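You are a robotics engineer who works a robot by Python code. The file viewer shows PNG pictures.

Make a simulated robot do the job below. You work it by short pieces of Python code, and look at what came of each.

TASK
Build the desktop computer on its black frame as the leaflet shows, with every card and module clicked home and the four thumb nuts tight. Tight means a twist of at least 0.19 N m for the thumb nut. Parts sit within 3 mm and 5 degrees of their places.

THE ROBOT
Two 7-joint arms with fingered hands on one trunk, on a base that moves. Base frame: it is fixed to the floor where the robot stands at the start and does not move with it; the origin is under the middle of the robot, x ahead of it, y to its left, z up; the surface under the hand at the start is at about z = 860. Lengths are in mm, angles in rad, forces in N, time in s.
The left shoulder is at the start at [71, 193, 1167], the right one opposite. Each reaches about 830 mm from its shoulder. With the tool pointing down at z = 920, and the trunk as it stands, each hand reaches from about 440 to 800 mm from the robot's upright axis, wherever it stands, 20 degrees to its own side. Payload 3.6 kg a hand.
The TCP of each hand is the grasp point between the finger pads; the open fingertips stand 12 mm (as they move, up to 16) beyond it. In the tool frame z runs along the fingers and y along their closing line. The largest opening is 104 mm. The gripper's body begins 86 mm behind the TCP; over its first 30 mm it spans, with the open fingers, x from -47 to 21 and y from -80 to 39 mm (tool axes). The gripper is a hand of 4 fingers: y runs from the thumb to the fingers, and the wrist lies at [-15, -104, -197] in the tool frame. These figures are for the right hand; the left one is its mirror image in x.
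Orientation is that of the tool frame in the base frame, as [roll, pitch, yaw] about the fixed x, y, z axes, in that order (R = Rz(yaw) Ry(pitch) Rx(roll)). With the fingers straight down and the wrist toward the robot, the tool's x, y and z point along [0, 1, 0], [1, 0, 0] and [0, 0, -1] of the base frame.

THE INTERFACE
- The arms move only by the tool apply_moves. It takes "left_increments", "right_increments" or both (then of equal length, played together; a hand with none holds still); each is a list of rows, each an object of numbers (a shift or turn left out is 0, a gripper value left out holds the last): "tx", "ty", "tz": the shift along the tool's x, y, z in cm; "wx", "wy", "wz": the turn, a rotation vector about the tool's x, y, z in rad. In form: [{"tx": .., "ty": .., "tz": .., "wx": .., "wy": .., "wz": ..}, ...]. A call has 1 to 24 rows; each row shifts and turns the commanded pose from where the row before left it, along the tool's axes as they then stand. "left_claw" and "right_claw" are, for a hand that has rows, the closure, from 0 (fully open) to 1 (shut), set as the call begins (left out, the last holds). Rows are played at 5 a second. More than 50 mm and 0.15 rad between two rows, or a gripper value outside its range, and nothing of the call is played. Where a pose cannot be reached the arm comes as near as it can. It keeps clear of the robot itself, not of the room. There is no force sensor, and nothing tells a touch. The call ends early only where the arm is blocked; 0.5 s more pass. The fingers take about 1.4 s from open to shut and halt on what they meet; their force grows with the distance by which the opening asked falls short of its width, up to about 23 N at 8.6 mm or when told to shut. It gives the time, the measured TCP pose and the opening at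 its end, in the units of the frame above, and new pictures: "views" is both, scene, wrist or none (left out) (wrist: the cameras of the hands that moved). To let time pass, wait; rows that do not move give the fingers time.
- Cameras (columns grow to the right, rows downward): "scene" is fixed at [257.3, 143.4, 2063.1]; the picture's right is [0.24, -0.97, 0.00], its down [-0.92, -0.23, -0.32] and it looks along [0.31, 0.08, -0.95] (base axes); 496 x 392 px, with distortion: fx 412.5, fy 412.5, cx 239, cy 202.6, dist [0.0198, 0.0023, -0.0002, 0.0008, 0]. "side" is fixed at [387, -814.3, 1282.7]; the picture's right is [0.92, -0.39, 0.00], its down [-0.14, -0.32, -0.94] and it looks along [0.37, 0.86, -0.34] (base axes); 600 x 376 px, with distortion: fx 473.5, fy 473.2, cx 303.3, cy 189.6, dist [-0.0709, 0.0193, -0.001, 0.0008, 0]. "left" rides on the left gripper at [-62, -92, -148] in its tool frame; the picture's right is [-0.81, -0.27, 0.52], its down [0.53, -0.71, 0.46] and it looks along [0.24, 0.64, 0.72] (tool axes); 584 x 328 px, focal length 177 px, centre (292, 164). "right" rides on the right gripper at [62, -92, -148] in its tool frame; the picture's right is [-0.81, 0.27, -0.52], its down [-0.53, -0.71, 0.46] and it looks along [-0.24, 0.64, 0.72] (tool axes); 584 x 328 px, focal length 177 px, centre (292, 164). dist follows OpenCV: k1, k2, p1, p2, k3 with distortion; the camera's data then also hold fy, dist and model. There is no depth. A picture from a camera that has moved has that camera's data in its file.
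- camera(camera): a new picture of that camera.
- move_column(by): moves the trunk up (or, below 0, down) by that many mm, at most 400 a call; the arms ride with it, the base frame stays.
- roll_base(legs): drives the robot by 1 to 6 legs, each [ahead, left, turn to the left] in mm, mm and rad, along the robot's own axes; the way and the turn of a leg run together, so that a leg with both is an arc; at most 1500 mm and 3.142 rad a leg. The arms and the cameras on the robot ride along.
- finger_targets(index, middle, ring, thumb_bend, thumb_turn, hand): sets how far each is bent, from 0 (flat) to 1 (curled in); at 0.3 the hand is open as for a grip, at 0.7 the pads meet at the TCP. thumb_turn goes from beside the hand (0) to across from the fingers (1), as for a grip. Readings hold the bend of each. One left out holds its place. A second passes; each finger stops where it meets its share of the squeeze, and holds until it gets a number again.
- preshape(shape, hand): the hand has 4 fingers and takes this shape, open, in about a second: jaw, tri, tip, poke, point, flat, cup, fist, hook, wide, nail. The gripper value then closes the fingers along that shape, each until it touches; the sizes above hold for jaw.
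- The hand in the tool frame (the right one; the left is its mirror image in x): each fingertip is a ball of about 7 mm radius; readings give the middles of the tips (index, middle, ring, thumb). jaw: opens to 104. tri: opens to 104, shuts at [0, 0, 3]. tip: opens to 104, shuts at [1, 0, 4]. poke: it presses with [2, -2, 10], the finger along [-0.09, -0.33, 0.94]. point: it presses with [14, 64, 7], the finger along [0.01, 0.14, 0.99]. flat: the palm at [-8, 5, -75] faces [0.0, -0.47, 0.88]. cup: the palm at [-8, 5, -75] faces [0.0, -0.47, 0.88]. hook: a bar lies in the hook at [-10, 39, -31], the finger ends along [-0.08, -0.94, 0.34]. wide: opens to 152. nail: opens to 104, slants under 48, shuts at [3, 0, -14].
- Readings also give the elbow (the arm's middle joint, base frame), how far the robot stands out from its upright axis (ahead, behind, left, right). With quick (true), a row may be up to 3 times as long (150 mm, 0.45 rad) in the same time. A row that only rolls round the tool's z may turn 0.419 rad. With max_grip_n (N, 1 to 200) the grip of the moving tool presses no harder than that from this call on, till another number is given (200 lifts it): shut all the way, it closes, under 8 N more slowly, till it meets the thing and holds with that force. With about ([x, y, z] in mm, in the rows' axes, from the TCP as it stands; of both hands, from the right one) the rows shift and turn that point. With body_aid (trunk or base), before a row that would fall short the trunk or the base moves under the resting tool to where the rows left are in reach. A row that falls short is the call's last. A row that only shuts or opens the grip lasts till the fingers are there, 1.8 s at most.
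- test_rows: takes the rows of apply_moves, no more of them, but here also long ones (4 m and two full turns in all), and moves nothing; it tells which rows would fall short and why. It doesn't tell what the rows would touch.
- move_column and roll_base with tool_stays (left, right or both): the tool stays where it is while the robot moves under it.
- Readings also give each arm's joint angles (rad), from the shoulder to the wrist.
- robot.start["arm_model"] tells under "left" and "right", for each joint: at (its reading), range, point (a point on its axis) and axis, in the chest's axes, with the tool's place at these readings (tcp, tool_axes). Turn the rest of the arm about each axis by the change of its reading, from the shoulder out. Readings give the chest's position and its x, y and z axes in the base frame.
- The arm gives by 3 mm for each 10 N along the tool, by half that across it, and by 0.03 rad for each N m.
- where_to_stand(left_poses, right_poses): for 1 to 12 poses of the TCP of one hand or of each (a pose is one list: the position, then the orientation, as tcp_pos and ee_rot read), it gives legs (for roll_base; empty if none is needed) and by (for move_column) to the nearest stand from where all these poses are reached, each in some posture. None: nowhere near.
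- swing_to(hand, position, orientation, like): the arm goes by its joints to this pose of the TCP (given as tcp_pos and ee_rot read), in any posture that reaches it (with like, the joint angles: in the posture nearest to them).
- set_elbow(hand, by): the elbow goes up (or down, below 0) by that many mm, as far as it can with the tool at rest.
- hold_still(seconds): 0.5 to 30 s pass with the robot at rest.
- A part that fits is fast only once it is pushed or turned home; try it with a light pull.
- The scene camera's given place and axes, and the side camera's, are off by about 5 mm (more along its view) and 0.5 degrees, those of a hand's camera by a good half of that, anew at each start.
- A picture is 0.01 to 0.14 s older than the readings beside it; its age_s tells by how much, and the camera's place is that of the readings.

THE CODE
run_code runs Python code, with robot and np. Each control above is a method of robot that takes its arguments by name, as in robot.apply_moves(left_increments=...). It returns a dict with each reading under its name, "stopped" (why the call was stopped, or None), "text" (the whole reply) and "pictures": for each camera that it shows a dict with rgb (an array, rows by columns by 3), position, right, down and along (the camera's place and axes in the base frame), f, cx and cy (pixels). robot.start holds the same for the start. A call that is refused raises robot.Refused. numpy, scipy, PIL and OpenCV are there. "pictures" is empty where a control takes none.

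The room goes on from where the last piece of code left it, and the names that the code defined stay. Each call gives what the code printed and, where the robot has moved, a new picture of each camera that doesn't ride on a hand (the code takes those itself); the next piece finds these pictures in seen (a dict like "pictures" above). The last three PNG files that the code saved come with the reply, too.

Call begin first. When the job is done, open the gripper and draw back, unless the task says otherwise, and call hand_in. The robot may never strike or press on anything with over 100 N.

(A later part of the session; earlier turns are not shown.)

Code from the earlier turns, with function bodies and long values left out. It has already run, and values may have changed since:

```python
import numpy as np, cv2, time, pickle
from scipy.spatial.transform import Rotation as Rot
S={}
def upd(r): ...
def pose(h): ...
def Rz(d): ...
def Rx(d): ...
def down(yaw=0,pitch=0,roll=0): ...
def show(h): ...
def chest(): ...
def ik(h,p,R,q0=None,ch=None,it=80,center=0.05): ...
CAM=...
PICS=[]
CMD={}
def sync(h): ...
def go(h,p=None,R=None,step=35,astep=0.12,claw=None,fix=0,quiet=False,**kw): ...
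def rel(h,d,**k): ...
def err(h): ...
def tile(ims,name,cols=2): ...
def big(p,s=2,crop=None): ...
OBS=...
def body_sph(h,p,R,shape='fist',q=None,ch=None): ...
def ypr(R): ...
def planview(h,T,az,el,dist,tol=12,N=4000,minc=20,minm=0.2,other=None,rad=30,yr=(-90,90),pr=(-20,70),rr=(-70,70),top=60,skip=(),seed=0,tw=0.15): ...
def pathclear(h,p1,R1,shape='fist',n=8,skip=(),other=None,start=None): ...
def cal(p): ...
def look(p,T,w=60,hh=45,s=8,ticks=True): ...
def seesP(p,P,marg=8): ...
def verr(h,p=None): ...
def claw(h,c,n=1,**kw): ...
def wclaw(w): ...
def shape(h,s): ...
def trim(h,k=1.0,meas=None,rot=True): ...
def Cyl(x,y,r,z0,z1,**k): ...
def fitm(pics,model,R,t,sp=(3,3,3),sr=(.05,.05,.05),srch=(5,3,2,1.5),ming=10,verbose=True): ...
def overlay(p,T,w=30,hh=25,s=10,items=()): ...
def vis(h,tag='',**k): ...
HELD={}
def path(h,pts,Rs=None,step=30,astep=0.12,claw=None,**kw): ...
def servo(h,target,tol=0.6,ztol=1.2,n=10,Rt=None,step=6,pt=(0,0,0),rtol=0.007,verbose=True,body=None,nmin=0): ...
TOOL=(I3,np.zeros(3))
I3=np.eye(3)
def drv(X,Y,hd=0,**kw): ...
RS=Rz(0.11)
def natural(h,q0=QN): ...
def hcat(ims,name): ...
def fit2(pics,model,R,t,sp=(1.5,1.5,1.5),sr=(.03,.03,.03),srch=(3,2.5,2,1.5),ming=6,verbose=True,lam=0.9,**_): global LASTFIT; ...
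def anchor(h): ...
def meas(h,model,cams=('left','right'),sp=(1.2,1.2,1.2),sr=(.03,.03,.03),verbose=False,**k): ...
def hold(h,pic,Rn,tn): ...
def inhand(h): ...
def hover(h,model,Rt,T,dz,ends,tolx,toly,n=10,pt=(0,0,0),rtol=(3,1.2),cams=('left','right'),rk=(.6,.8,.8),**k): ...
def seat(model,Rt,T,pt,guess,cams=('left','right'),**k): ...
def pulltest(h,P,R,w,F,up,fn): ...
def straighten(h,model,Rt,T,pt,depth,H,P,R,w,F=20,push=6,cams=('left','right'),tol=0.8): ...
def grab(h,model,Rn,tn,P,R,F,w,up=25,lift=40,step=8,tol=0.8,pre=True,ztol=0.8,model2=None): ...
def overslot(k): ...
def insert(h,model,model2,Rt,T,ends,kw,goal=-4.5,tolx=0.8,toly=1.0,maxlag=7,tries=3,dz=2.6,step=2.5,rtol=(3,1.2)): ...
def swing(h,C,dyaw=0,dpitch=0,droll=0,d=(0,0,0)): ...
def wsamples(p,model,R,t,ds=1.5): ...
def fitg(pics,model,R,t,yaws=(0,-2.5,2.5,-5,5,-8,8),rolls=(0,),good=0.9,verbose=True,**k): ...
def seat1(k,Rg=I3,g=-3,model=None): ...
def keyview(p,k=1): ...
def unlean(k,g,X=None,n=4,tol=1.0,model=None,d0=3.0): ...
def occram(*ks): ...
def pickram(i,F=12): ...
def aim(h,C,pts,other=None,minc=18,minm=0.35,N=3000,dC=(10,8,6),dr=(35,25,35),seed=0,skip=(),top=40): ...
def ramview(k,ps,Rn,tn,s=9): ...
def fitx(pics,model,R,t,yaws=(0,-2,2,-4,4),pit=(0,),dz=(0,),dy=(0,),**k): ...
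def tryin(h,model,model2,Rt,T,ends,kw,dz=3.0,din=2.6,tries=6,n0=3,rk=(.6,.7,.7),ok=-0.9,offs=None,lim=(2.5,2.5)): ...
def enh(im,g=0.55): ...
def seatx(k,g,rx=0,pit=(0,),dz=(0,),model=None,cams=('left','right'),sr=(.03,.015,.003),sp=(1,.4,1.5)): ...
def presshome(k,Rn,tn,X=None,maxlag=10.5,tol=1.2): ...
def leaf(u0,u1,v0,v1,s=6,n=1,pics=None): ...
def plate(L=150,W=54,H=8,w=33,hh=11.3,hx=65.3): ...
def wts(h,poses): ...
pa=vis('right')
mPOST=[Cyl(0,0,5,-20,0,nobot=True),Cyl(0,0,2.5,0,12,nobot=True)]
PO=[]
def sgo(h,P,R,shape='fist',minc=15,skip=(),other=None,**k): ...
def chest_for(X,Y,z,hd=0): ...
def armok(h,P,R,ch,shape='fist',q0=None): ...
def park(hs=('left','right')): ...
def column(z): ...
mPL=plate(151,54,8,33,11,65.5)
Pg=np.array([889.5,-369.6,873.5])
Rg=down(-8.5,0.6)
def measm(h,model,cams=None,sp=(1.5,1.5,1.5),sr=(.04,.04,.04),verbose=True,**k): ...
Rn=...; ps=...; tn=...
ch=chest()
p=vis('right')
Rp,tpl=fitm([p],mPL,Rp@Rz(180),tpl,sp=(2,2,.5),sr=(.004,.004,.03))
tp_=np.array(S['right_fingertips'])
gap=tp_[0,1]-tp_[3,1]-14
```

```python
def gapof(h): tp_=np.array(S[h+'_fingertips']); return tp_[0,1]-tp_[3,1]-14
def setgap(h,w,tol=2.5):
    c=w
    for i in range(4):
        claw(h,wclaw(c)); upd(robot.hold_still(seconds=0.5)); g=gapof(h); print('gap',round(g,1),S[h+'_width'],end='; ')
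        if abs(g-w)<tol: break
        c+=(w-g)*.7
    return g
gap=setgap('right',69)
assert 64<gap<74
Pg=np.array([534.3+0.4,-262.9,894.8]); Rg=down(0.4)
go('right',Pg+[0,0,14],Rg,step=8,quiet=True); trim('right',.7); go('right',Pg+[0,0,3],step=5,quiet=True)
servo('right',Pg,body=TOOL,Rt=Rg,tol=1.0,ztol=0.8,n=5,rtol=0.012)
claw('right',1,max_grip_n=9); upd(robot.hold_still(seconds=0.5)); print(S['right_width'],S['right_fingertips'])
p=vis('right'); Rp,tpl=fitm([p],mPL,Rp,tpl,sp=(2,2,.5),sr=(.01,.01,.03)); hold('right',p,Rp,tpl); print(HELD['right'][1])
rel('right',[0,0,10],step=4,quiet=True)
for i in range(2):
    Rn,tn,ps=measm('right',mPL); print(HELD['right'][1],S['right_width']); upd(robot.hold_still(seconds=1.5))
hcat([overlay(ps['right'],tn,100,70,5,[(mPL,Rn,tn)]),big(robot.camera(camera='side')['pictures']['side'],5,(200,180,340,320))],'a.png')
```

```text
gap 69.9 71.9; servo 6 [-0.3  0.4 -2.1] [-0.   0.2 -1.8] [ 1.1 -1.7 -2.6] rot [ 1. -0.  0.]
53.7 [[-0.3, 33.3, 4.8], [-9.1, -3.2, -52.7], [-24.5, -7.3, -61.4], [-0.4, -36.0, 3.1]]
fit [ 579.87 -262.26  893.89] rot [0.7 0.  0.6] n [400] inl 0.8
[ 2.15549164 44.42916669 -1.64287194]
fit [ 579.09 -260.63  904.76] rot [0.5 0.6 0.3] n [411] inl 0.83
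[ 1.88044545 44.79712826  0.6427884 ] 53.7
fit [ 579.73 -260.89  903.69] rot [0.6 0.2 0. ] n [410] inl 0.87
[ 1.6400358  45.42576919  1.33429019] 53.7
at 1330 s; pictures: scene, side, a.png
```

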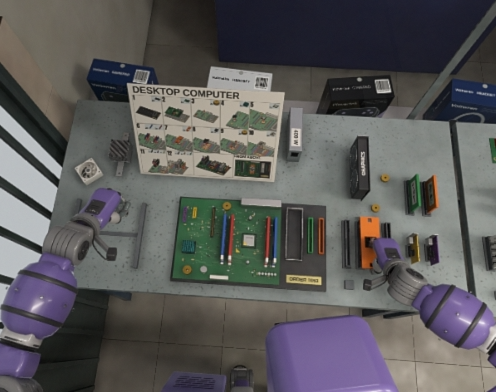

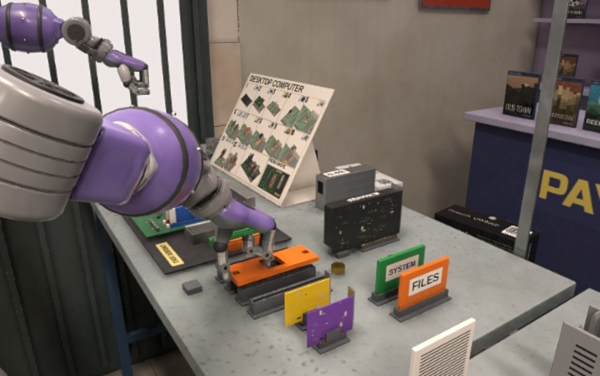

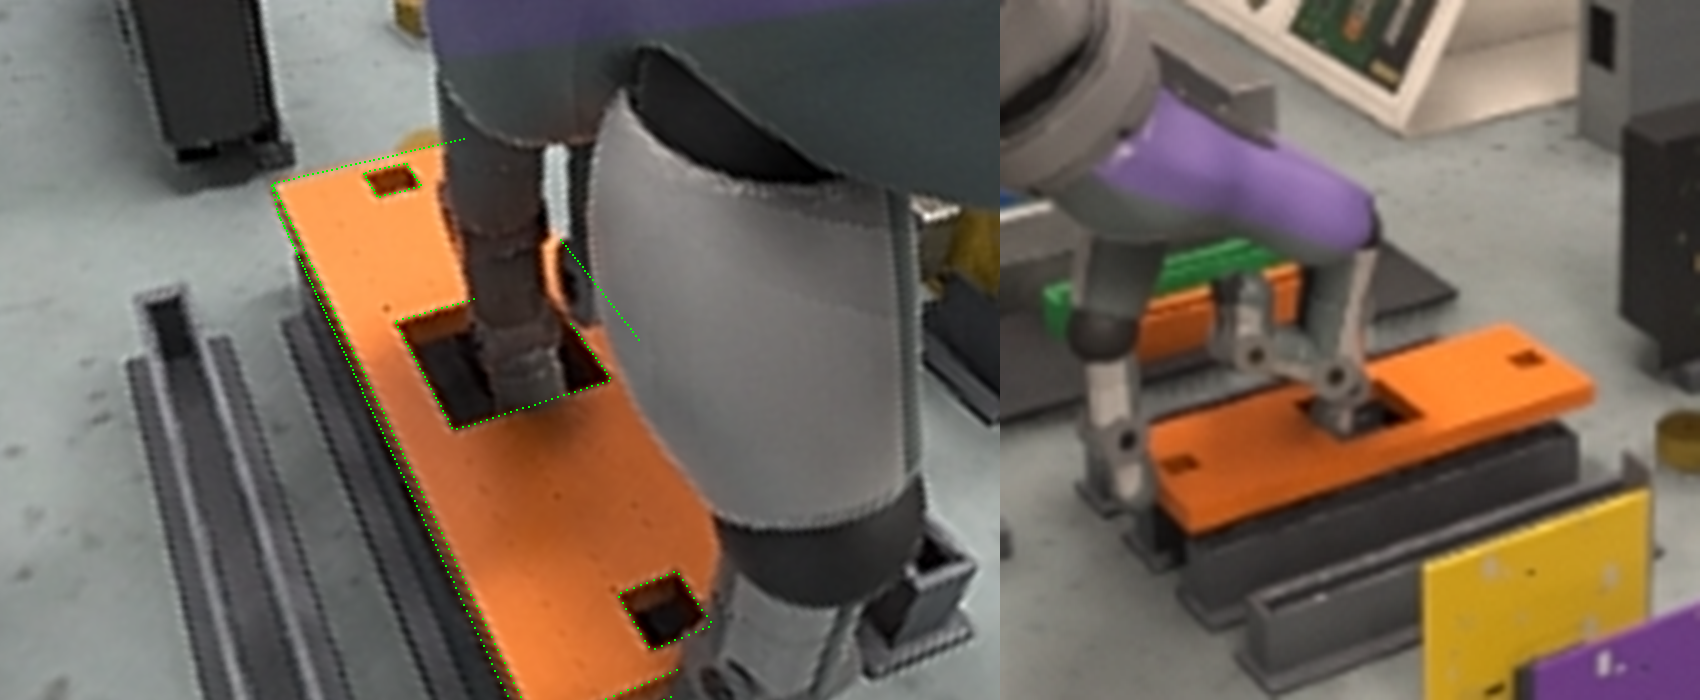

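```python
Pi=np.array([520.7,87.3,915]); q=ik('right',Pi,down(0)); o1=body_sph('right',Pi,down(0),'jaw',q['q']); o2=body_sph('right',Pi+[0,0,40],down(0),'jaw',q['q'])
oth=(np.vstack([o1[0],o2[0]]),np.r_[o1[1],o2[1]])
V=[]
for az,el in ((90,48),(110,45),(70,45)):
    v=planview('left',[570,87,905],az,el,(130,190),tol=8,N=5000,minc=22,minm=0.35,other=oth,rad=72,yr=(-110,40),pr=(-20,70),rr=(-70,70)); V.append(v)
    if v: print((v[0]+v[1]@CAM['left']['c']).round(0), pathclear('left',*v))
```

```text
no view 28
no view 14
no view 11
at 1330 s; pictures: none, as the robot has not moved
```

```python
V=[]
for az,el,d in ((100,42,(150,230)),(130,40,(150,230)),(160,25,(150,230))):
    v=planview('left',[590,87,905],az,el,d,tol=15,N=8000,minc=20,minm=0.3,other=oth,rad=50,yr=(-110,40),pr=(-20,80),rr=(-80,80),top=150); V.append(v)
    if v: print((v[0]+v[1]@CAM['left']['c']).round(0), pathclear('left',*v))
```

```text
view left res 1.49 [ 699.   87. 1002.] [-93.5  29.7  39.8] q [ 1.12  0.72 -1.04  1.26  2.41 -0.64 -2.06] clear (52.9, 'other')
[ 564.  212. 1020.] ((80.9, 'ramL'), np.float64(0.0), np.float64(170.3))
view left res 1.37 [661.  74. 970.] [-76.7  41.7  15.3] q [ 0.95  0.67 -0.88  1.24  2.41 -0.73 -1.79] clear (22.0, 'other')
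[ 529.  199. 1003.] ((46.7, 'ramL'), np.float64(0.0), np.float64(219.0))
view left res 1.25 [ 601.  163. 1022.] [-45.6  68.9  21. ] q [ 0.14  0.46 -0.08  1.78 -0.46  0.4   0.82] clear (40.6, 'other')
[423. 186. 978.] ((41.1, 'nut2'), np.float64(0.0), np.float64(68.8))
at 1330 s; pictures: none, as the robot has not moved
```

```python
TP=np.array([566.72,87.33,0.]); occram()
sgo('right',np.array([535,-262,965.]),down(0),'jaw',minc=-5,step=12)
sgo('right',np.array([521.5,85.5,965.]),down(0),'jaw',step=18); trim('right',.7)
go('right',[521.5,85.5,932],step=8,quiet=True)
Rn,tn,ps=measm('right',mPL); print(HELD['right'][1],S['right_width'],verr('right',ps['right']))
def plview(p,Rn,tn): return [overlay(p,PO[0]+[0,0,8],22,22,12,[(mPL,Rn,tn),(mPOST,I3,PO[0])]),overlay(p,PO[1]+[0,0,8],22,22,12,[(mPL,Rn,tn),(mPOST,I3,PO[1])]),overlay(p,tn,66,66,4,[(mPL,Rn,tn)])]
hcat(plview(ps['right'],Rn,tn),'a.png')
```

```text
fit [563.93  86.05 931.35] rot [-0.2  0.2 -0.5] n [396] inl 0.73
[ 1.60920567 45.68255712  0.66451832] 53.1 [-3.3 -1.   0.   0.1 -0.1  1.6]
at 1337 s; pictures: scene, side, a.png
```

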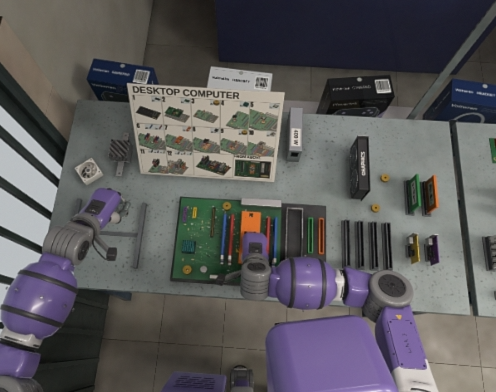

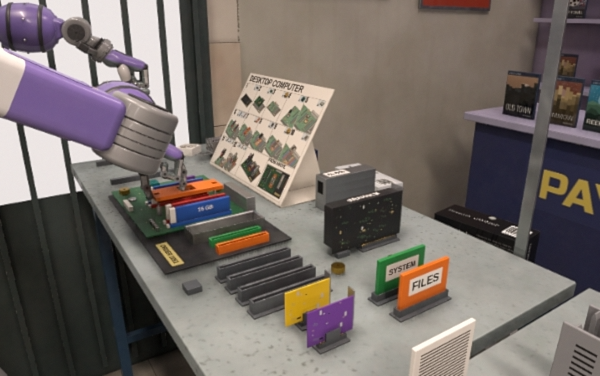

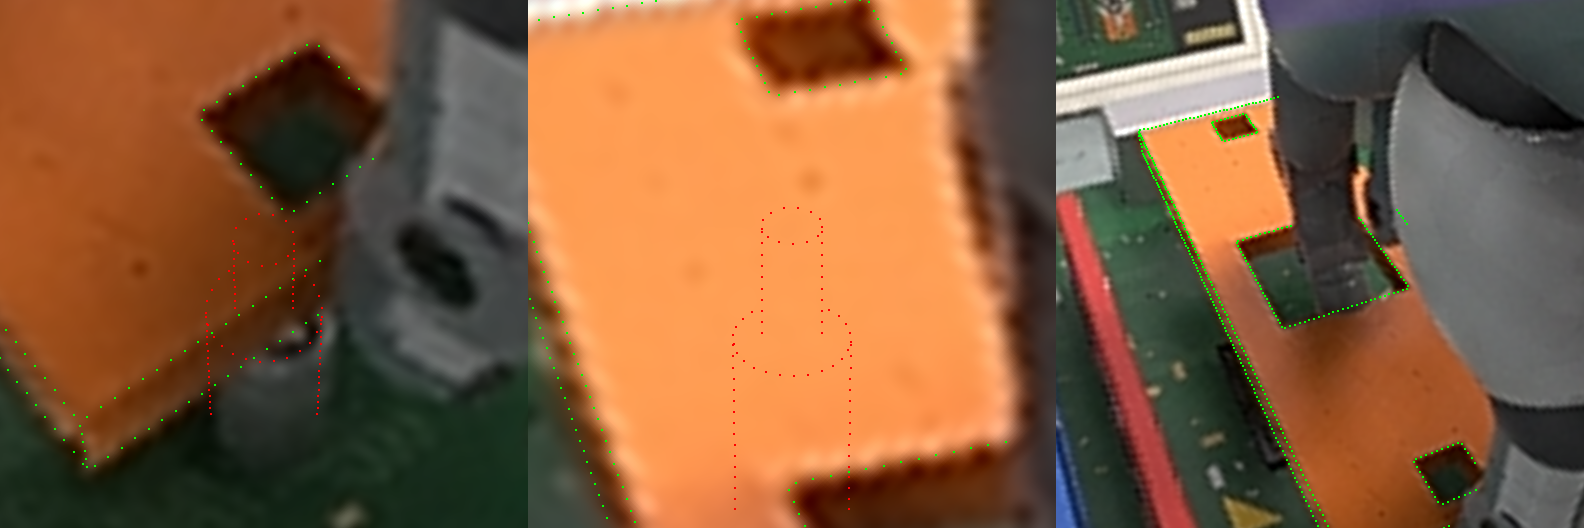

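```python
def alignm(h,model,Rt,Tt,n=4,tol=0.9,rtol=0.6,cams=None,offs=None,rk=(0.3,1,1),step=5,fn=None,hop=2.0,**k):
    "bring the held body's origin to Tt with the mean offset; stops when within tol"
    offs=[] if offs is None else offs; rots=[]
    for i in range(n+1):
        Rn,tn,ps=(fn or measm)(h,model,cams,verbose=False,**k); a=HELD[h][1]; b=tn-Tt; rv=Rot.from_matrix(Rn@Rt.T).as_rotvec(degrees=True)
        print('  al',b.round(1),rv.round(1),'tool',a.round(1))
        offs.append(tn-CMD[h][0]-CMD[h][1]@a); rots.append(Rot.from_matrix(CMD[h][1].T@Rn))
        if (np.linalg.norm(b[:2])<tol and abs(b[2])<1.6 and (np.abs(rv)*rk<rtol).all() and i>0) or i==n: break
        Rc=Rt@Rot.concatenate(rots[-3:]).mean().as_matrix().T; d=Rot.from_matrix(Rc@CMD[h][1].T).as_rotvec()*np.minimum(rk,1); Rc=Rot.from_rotvec(d).as_matrix()@CMD[h][1]
        pc=Tt-np.mean(offs[-6:],0)-Rc@a
        path(h,[np.r_[pc[:2],max(pc[2]+hop,min(CMD[h][0][2],pc[2]+8))],pc],[Rc,Rc],step=step)
    return Rn,tn,ps
offs=[]
Rn,tn,ps=alignm('right',mPL,RS,TP+[0,0,924],offs=offs,tol=1.2)
Pc=TP+[0,0,910.5]-np.mean(offs,0)-CMD['right'][1]@HELD['right'][1]; go('right',Pc,step=3,quiet=True)
Rn,tn,ps=measm('right',mPL); print(tn-TP,HELD['right'][1],err('right'))
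hcat(plview(ps['right'],Rn,tn),'a.png')
```

```text
al [-2.8 -1.3  7.4] [-0.7  0.2 -0.4] tool [ 1.6 45.6  0.6]
  al [ 2.  -0.   0.3] [-0.1 -1.8  2.2] tool [ 2.3 45.2  0.8]
  al [ 1.8 -1.  -0.4] [ 0.7 -2.9  0.7] tool [ 1.2 45.3 -0.8]
  al [0.6 1.5 1.5] [ 1.  -2.5  0.4] tool [ 0.9 44.6 -0.5]
  al [0.7 0.5 0.9] [ 0.4 -3.4  0.3] tool [ 2.5 46.6 -1.4]
fit [565.33  85.75 908.71] rot [-1.2  0.4  5.3] n [399] inl 0.86
[ -1.38832362  -1.57584674 908.70513746] [ 1.68127144 45.19877209 -0.69427952] [-1.1 -0.9 -0.2  5.4 -2.8  3.8]
at 1342 s; pictures: scene, side, a.png
```

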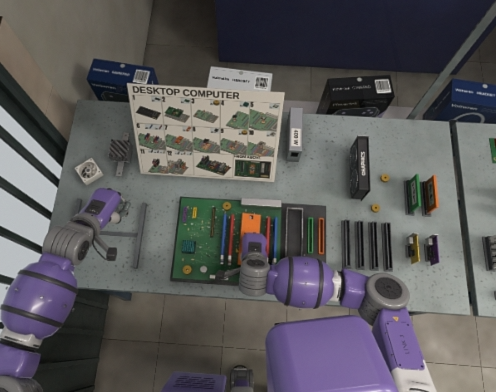

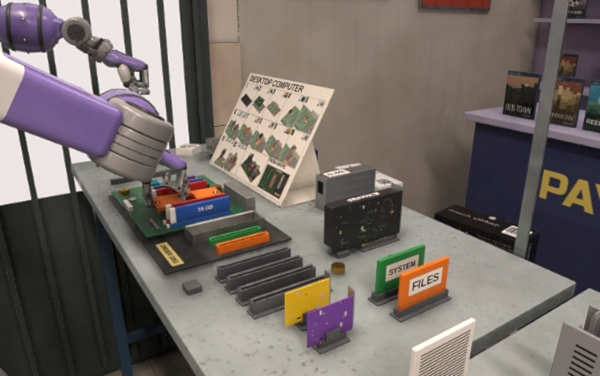

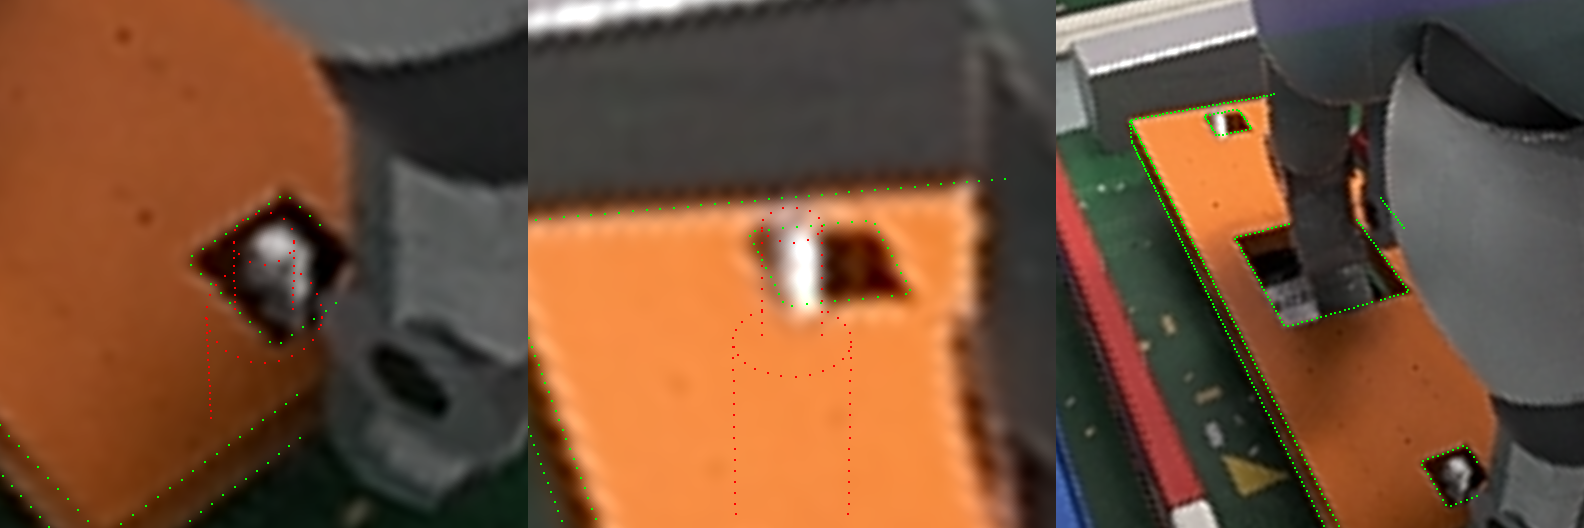

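```python
show('right'); print(ypr(CMD['right'][1]))
offs=[]
Rn,tn,ps=alignm('right',mPL,RS,TP+[0,-0.2,910.5],offs=offs,tol=0.7,n=4,rk=(0.7,.6,1),hop=0.8,rtol=0.8)
print(ypr(CMD['right'][1]))
Pc=TP+[0,-0.2,904]-np.mean(offs,0)-CMD['right'][1]@HELD['right'][1]; go('right',Pc,step=2.5,quiet=True)
Rn,tn,ps=measm('right',mPL); print(tn-TP,HELD['right'][1],err('right'))
hcat(plview(ps['right'],Rn,tn),'a.png')
```

```text
right pos [520.3  86.4 911.3] ypr [-1.6 -3.   0.3] w 53.5 q [1.265, 0.105, -1.543, 1.653, 0.435, -1.574, 1.562] elb [ 391. -213. 1125.] t 1342.1
[-1.8 -3.1  0. ]
  al [-1.7 -1.2 -1.5] [ 6.1  0.5 -1.3] tool [ 1.8 44.9 -1. ]
  al [-1.3  0.3  0.7] [-0.9  2.2  0.4] tool [ 2.7 45.4  0.5]
  al [0.1 0.4 0.9] [-1.6  1.8 -0.3] tool [ 2.  45.7  2.2]
  al [0.2 0.3 0.2] [-3.1  1.2 -0.7] tool [-0.4 45.9  0.9]
  al [-0.   1.6 -0.1] [-2.4  0.9 -0.8] tool [ 1.8 45.8  2.3]
[-0.6 -0.8 -3. ]
fit [566.59  87.42 903.67] rot [ 0.2  0.4 -2.5] n [393] inl 0.75
[ -0.12681651   0.08523304 903.67487545] [ 1.57550771 46.04278151  1.73548849] [-2.4  0.5 -0.3  5.8 -2.8  3.7]
at 1346 s; pictures: scene, side, a.png
```

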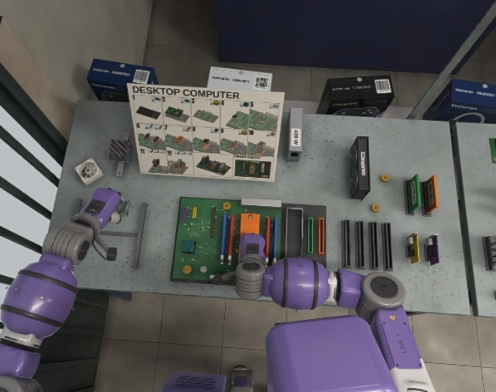

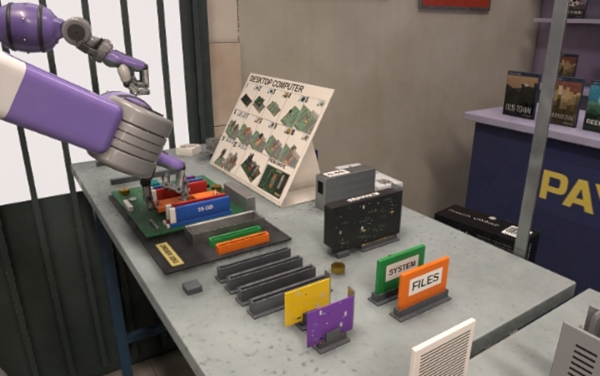

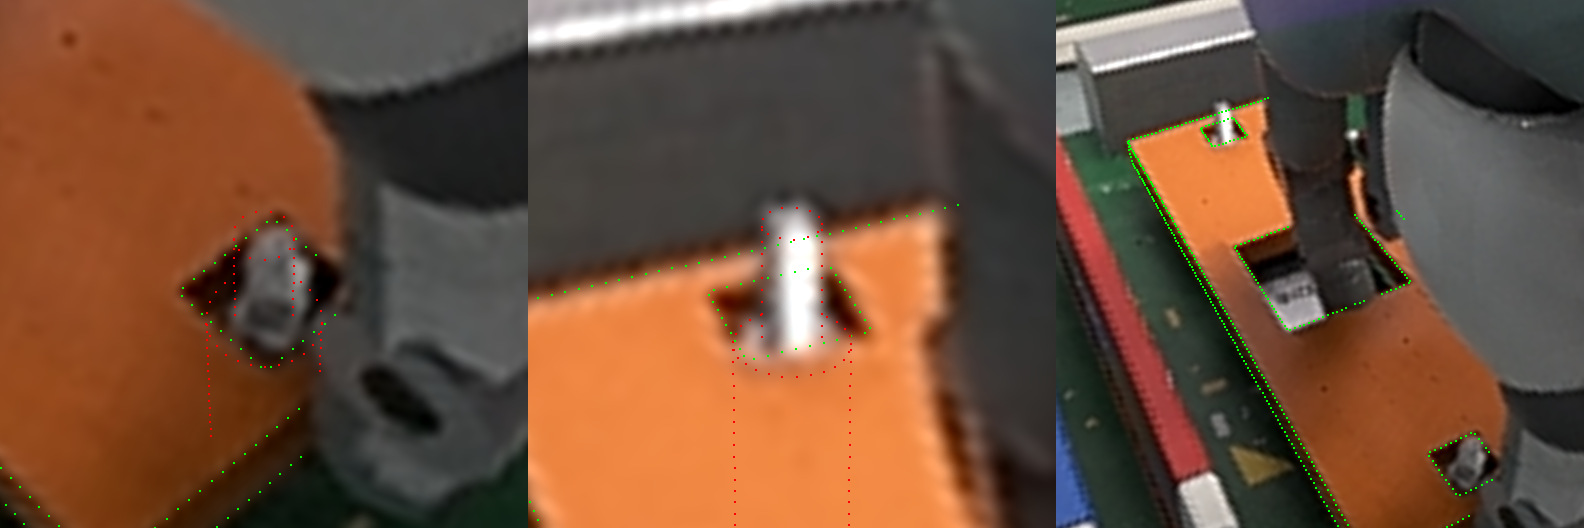

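```python
Pc,Rc=CMD['right']; go('right',Pc+[0.5,0,-3],Rx(2)@Rc,step=2.5,quiet=True); z0=CMD['right'][0][2]-(tn[2]-3)
for i in range(5):
    Rn,tn,ps=measm('right',mPL,verbose=False); lag=tn[2]-(CMD['right'][0][2]-z0); print((tn-TP).round(1),Rot.from_matrix(Rn).as_rotvec(degrees=True).round(1),round(lag,1),err('right')[:3],pose('right')[0][2])
    if lag>2.2: break
    rel('right',[0,0,-2.2],step=3,quiet=True)
hcat(plview(ps['right'],Rn,tn),'a.png')
```

```text
[  0.   -0.3 901.1] [-0.7  0.2  0.3] 0.5 [-1.8 -1.   0.2] 903.2999999999998
[  0.1  -0.4 898.6] [-0.2  0.1  0.4] 0.1 [-1.8 -0.7 -0.7] 900.1999999999999
[ -0.3  -0.2 898.8] [-0.2  0.2  0.2] 2.6 [-1.9 -0.5  1.2] 899.8999999999999
at 1348 s; pictures: scene, side, a.png
```

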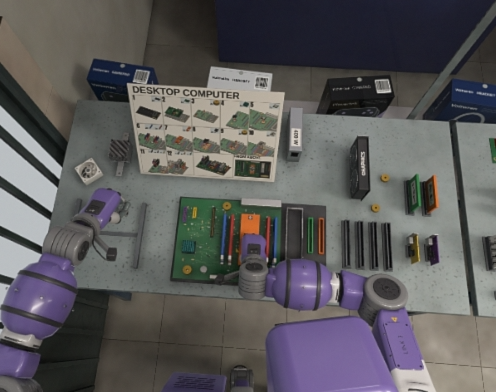

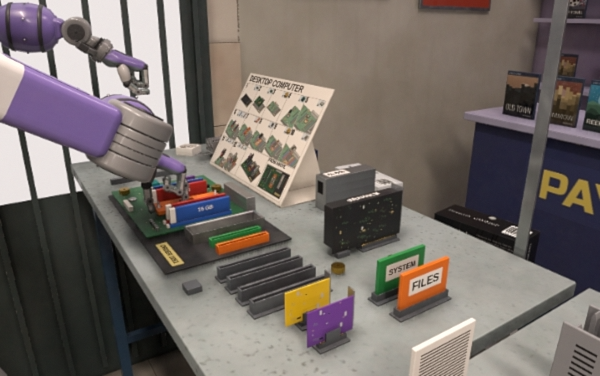

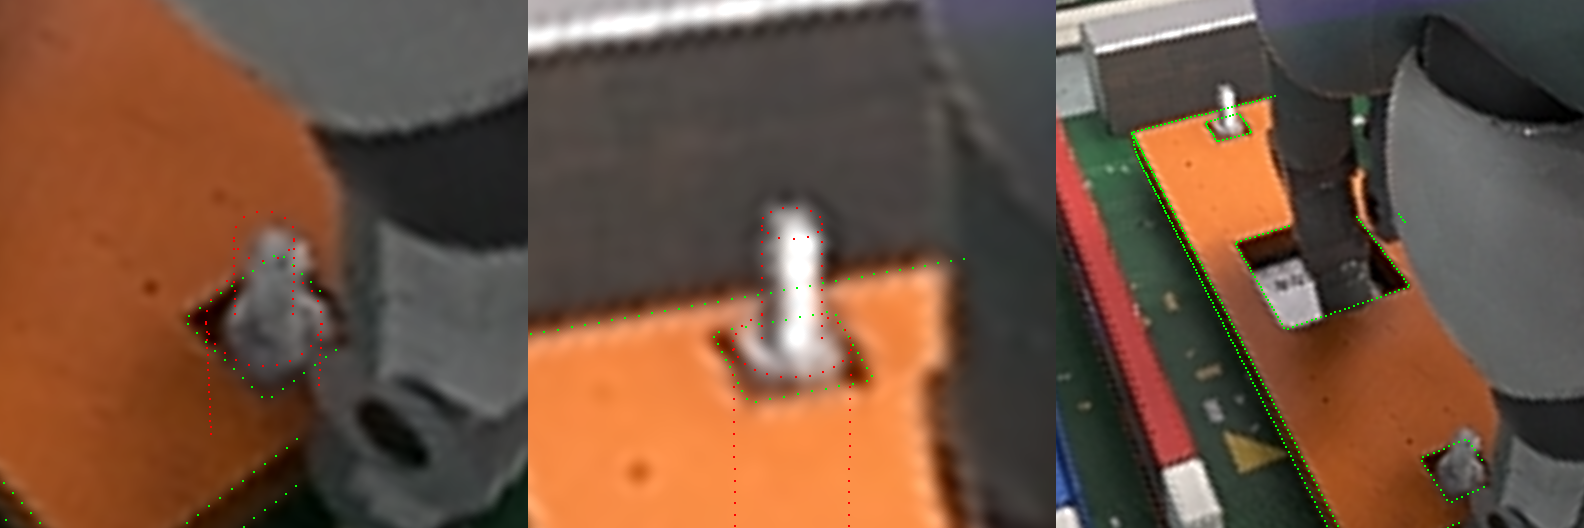

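```python
rel('right',[-1,0,2.5],quiet=True)
claw('right',wclaw(65),max_grip_n=5); upd(robot.hold_still(seconds=0.5)); print(gapof('right'),S['right_fingertips'])
rel('right',[0,0,35],step=6,quiet=True); p=vis('right')
L=[]
for z in (897,895,893,891):
    R_,t_=fitm([p],mPL,RS,TP+[0,0,z],sp=(.5,.5,2),sr=(.03,.02,.005)); L.append((R_,t_))
Rn,tn=L[2]
hcat(plview(p,Rn,tn),'a.png')
```

```text
68.1 [[0.5, 40.8, 3.2], [-9.1, -2.0, -48.2], [-24.5, -6.9, -55.7], [0.0, -41.3, 3.1]]
fit [565.83  87.07 893.36] rot [ 0.3 -0.8 -0.7] n [472] inl 0.72
fit [565.94  87.   893.12] rot [ 0.3 -0.9 -0.8] n [471] inl 0.72
fit [566.06  86.95 892.93] rot [ 0.3 -0.9 -1. ] n [473] inl 0.72
fit [566.16  86.88 892.73] rot [ 0.3 -1.  -1.1] n [472] inl 0.71
at 1352 s; pictures: scene, side, a.png
```

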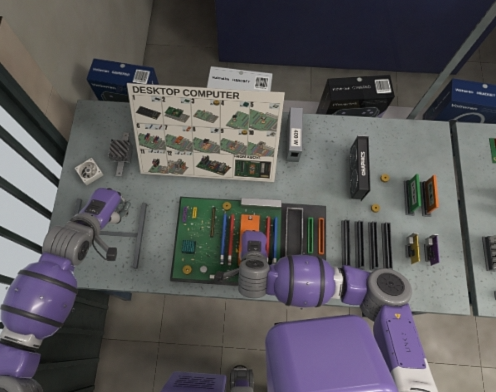

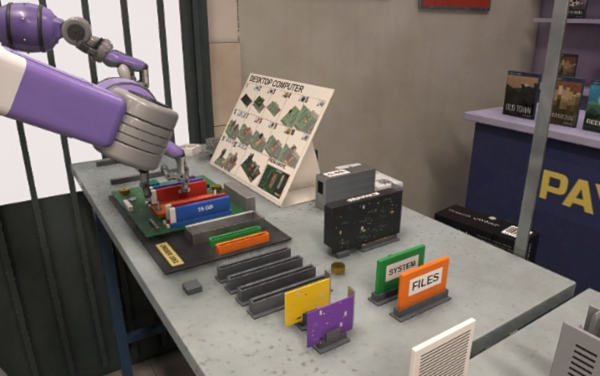

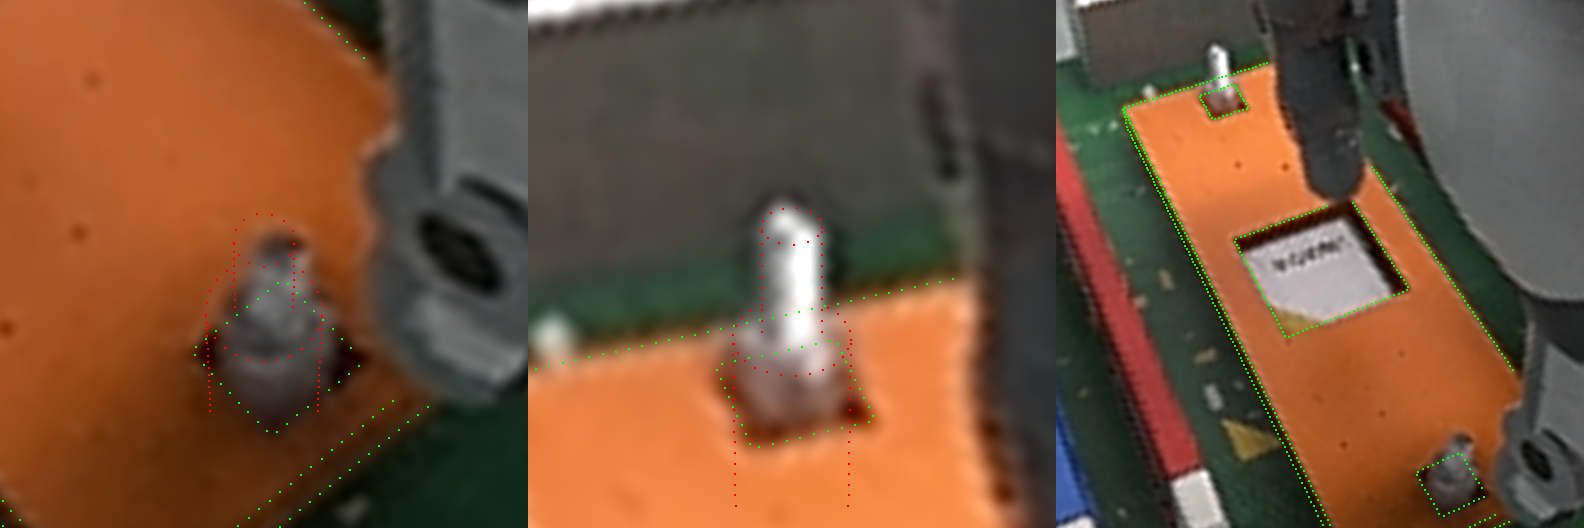

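```python
PP=[p]
sgo('right',np.array([540,60,1000.]),down(30),'jaw',minc=5); shape('right','fist'); PP.append(vis('right'))
sgo('right',np.array([610,40,985.]),down(75),'fist'); PP.append(vis('right'))
sgo('right',np.array([640,60,975.]),down(100,10),'fist'); PP.append(vis('right'))
mPOST=[Cyl(0,0,5,-7,0,nobot=True),Cyl(0,0,2.0,0,12,nobot=True)]
PO2=[]
for c in PO:
    R_,t_=fitm(PP+[pa],mPOST,I3,np.array(c),sp=(1,1,.3),sr=(1e-4,)*3,srch=(2,1.5,1)); PO2.append(t_)
Rn,tn=fitm(PP,mPL,RS,TP+[0,0,893],sp=(1,1,2),sr=(.03,.02,.01))
tile([overlay(q,t+[0,0,2],14,16,12,[(mPOST,I3,t)]) for t in PO2 for q in PP],'a.png',4)
C=np.array([828,510,890.])
L=[p for p in PICS if p['h'] in('left','right') and seesP(p,C) and seesP(p,C+[70,0,0]) and seesP(p,C-[70,0,0])]
L.sort(key=lambda p:(C-p['position'])@p['along']); print([(p['id'],p['position'].round(0)) for p in L[:12]])
tile([look(cal(p),C,80,60,3.5) for p in L[:9]],'b.png',3)
```

```text
fit [500.83  87.24 899.82] rot [ 0. -0. -0.] n [50, 50, 49, 50, 51] inl 0.47
fit [631.54  87.07 900.11] rot [-0.  0. -0.] n [50, 19, 52] inl 0.66
fit [565.92  86.82 893.23] rot [ 0.1 -0.2  0.7] n [473, 364, 489, 526] inl 0.72
[(35, array([ 603.,  542., 1117.])), (14, array([ 628.,  403., 1042.])), (33, array([460., 520., 989.])), (143, array([ 586.,  527., 1050.])), (141, array([ 586.,  527., 1050.])), (137, array([ 586.,  530., 1051.])), (139, array([ 586.,  530., 1051.])), (123, array([ 586.,  530., 1051.])), (125, array([ 586.,  530., 1051.])), (135, array([ 586.,  533., 1051.])), (121, array([ 586.,  530., 1052.])), (120, array([ 585.,  532., 1051.]))]
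at 1358 s; pictures: scene, side, a.png, b.png
```

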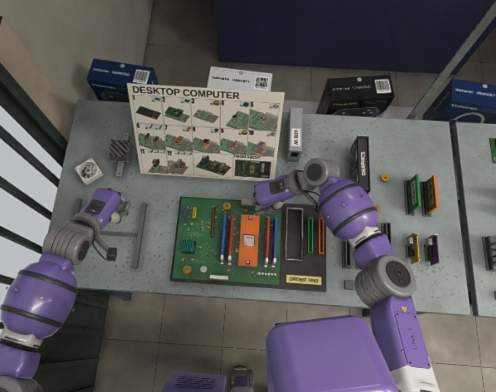

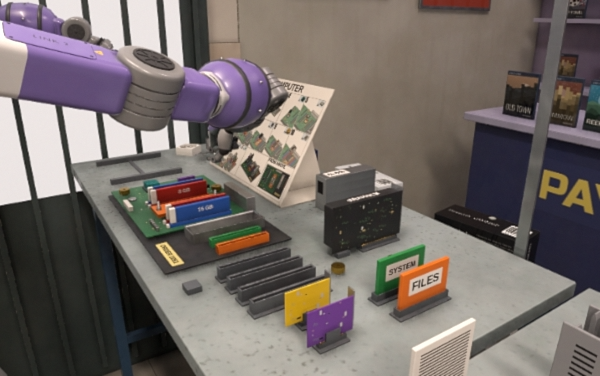

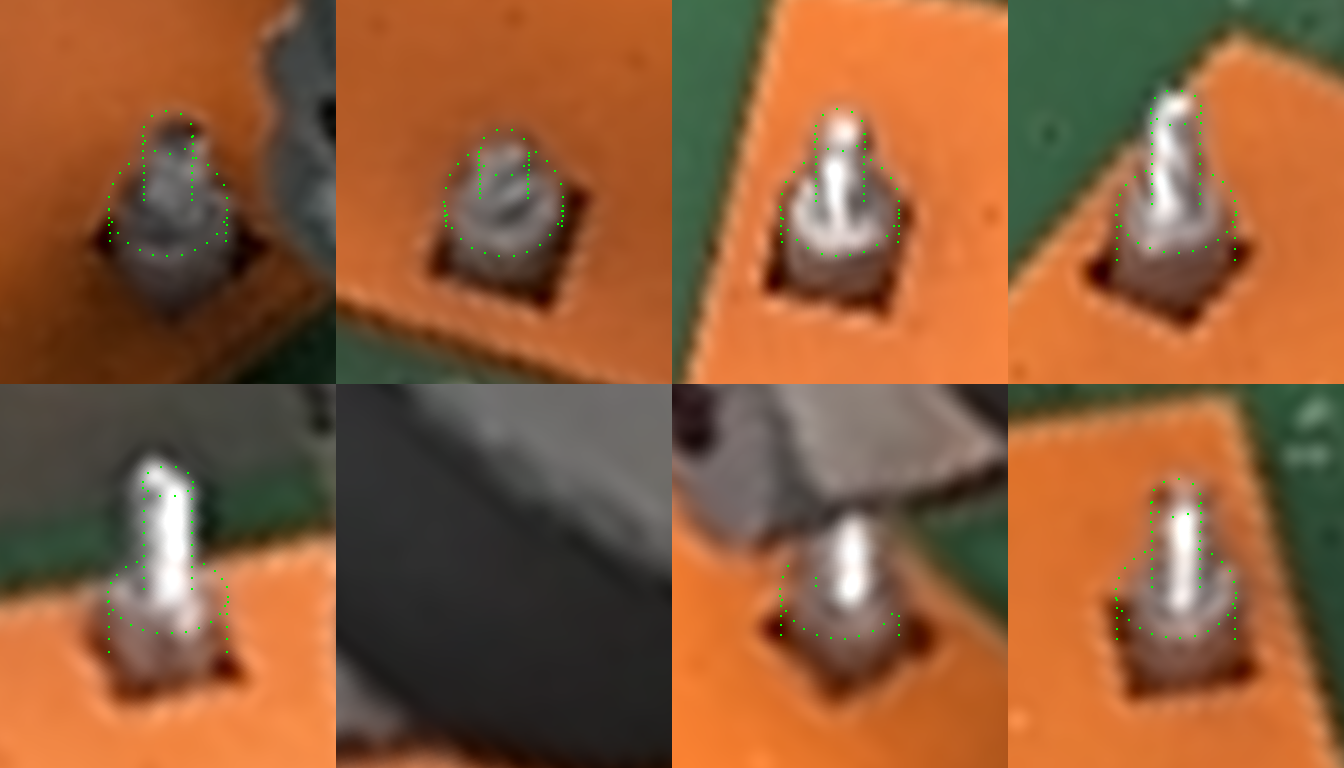

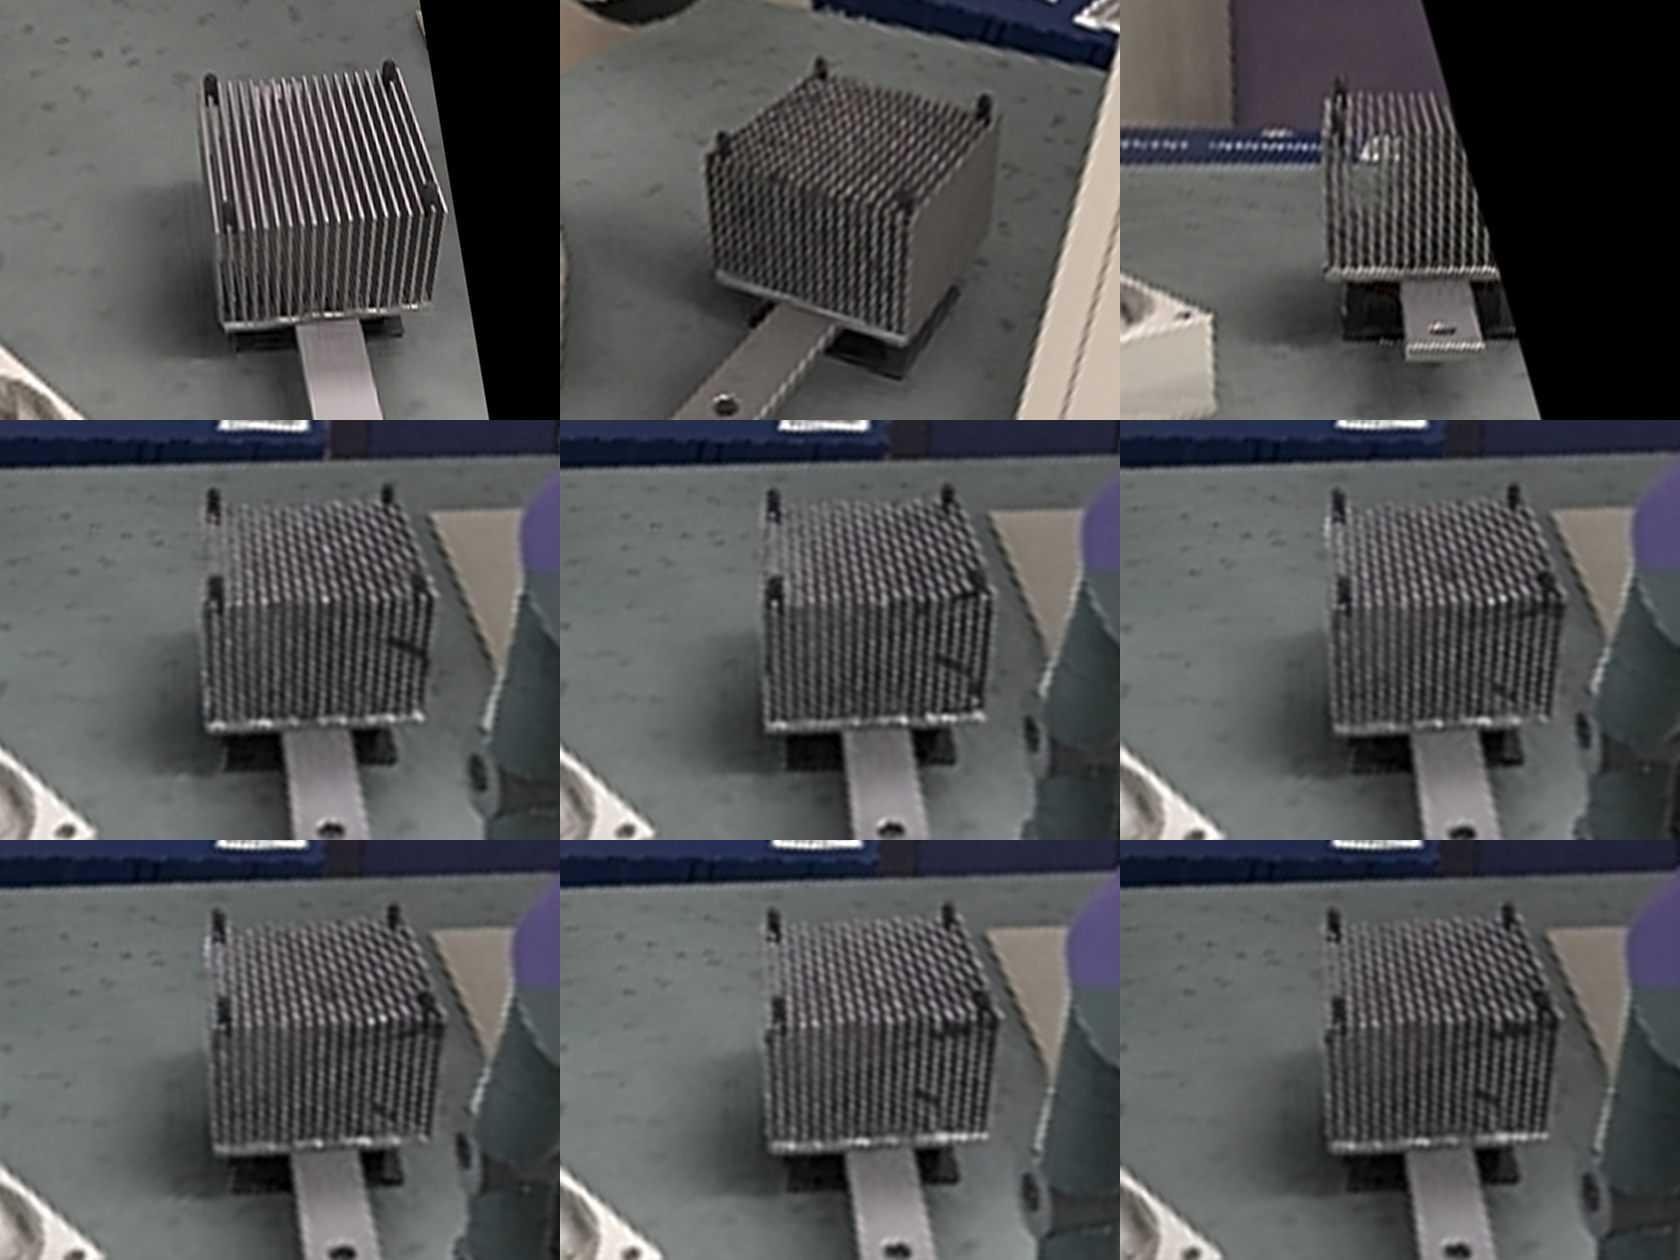

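```python
PO=[np.array([500.85,87.2,899.8]),np.array([631.6,87.1,899.9])]; TP=np.r_[(PO[0]+PO[1])[:2]/2,0]
OBS['plate']=(490,642,60,114,880,894)
park(('right',))
sgo('left',np.array([600,400,1080.]),down(-10,10))
natural('left'); sync('left'); show('left')
ch=chest_for(178,150,1288)
for P,R in (([828,505,915],down(0)),([828,505,1000],down(0)),([763,600,875],down(-40)),([763,600,875],down(45))): print(armok('left',P,R,ch,'jaw'))
```

```text
[ 0.94  1.42 -0.69  1.72  1.38 -0.78  0.1 ] [ 180.  481. 1252.] 0.0
left pos [ 599.1  402.  1081.6] ypr [-9.7 10.1  0.2] w 0.1 q [0.897, 1.426, -0.634, 1.735, 1.375, -0.796, 0.112] elb [ 183.  481. 1251.] t 1367.2
left pos [ 599.1  402.  1081.6] ypr [-9.7 10.1  0.2] w 0.1 q [0.897, 1.426, -0.634, 1.735, 1.375, -0.796, 0.112] elb [ 183.  481. 1251.] t 1367.2
(np.float64(0.0), np.float64(0.79), (-22.0, 'cooler'), array([ 436.,  506., 1146.]), array([ 1.22,  0.62, -0.78,  0.83,  0.92, -0.87,  0.04]))
(np.float64(0.0), np.float64(0.94), (41.0, 'leaf'), array([ 435.,  527., 1173.]), array([ 1.3 ,  0.69, -0.75,  1.01,  0.91, -1.07,  0.12]))
(np.float64(30.1), np.float64(0.04), (-11.5, 'fan'), array([ 461.,  497., 1186.]), array([ 1.39,  0.57, -0.66,  0.08,  1.57, -1.14, -1.53]))
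(np.float64(0.0), np.float64(0.94), (-11.6, 'fan'), array([ 394.,  536., 1123.]), array([ 1.04,  0.73, -0.75,  1.02,  0.43, -1.07,  1.05]))
at 1367 s; pictures: scene, side
```

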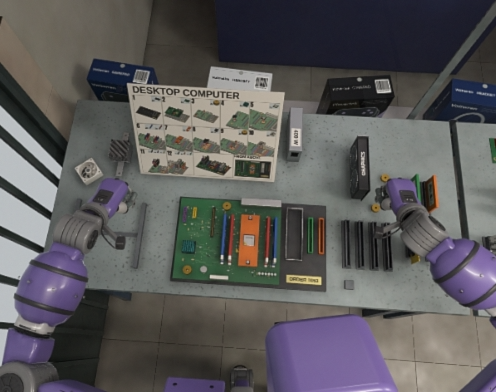

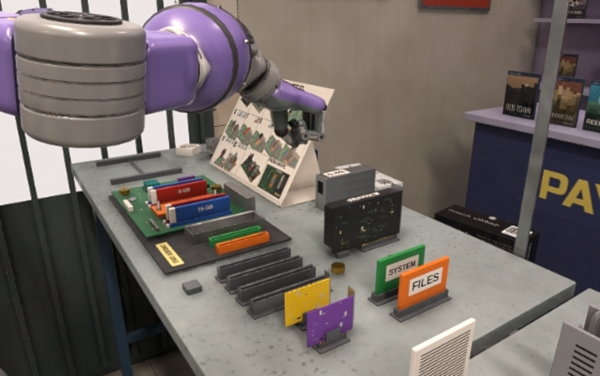

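```python
sgo('left',np.array([620,340,1060.]),down(0,15)); show('left')
drv(172,150); show('left'); print(S['stands out'])
CV=[vis('left')]
for P,R in (([800,560,1010],down(10,10)),([830,610,1000],down(30,5)),([790,520,975],down(0,25)),([850,540,1020],down(0,-8))):
    try: print(sgo('left',np.array(P,float),R,minc=25)); CV.append(vis('left')); print(CV[-1]['n'],CV[-1]['position'].round(0))
    except RuntimeError as e: print(e)
tile([look(p,[828,505,895],85,75,3.5) for p in CV],'a.png',3)
```

```text
left pos [ 620.8  338.8 1062.6] ypr [-0.2 15.2 -0.2] w 0.1 q [0.864, 1.285, -0.651, 1.915, 0.824, -0.864, 0.689] elb [ 205.  469. 1214.] t 1368.0
base [171.  146.    0.1]
left pos [ 694.3  504.9 1062.4] ypr [-0.1 15.2 -0.2] w 0.1 q [0.864, 1.286, -0.651, 1.915, 0.827, -0.862, 0.686] elb [ 277.  638. 1214.] t 1370.6
[584.0, 260.0, 559.0, 515.0]
((43.8, 'wall'), np.float64(0.67), np.float64(0.0))
34 [ 700.  478. 1140.]
((81.0, 'wall'), np.float64(0.79), np.float64(0.0))
locate: few 0
0 [ 772.  504. 1141.]
((52.6, 'leaf'), np.float64(0.94), np.float64(0.0))
60 [ 645.  457. 1071.]
('no way', 'left', ((52.1, 'leaf'), np.float64(0.3), np.float64(16.4)))
at 1375 s; pictures: scene, side, a.png
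```

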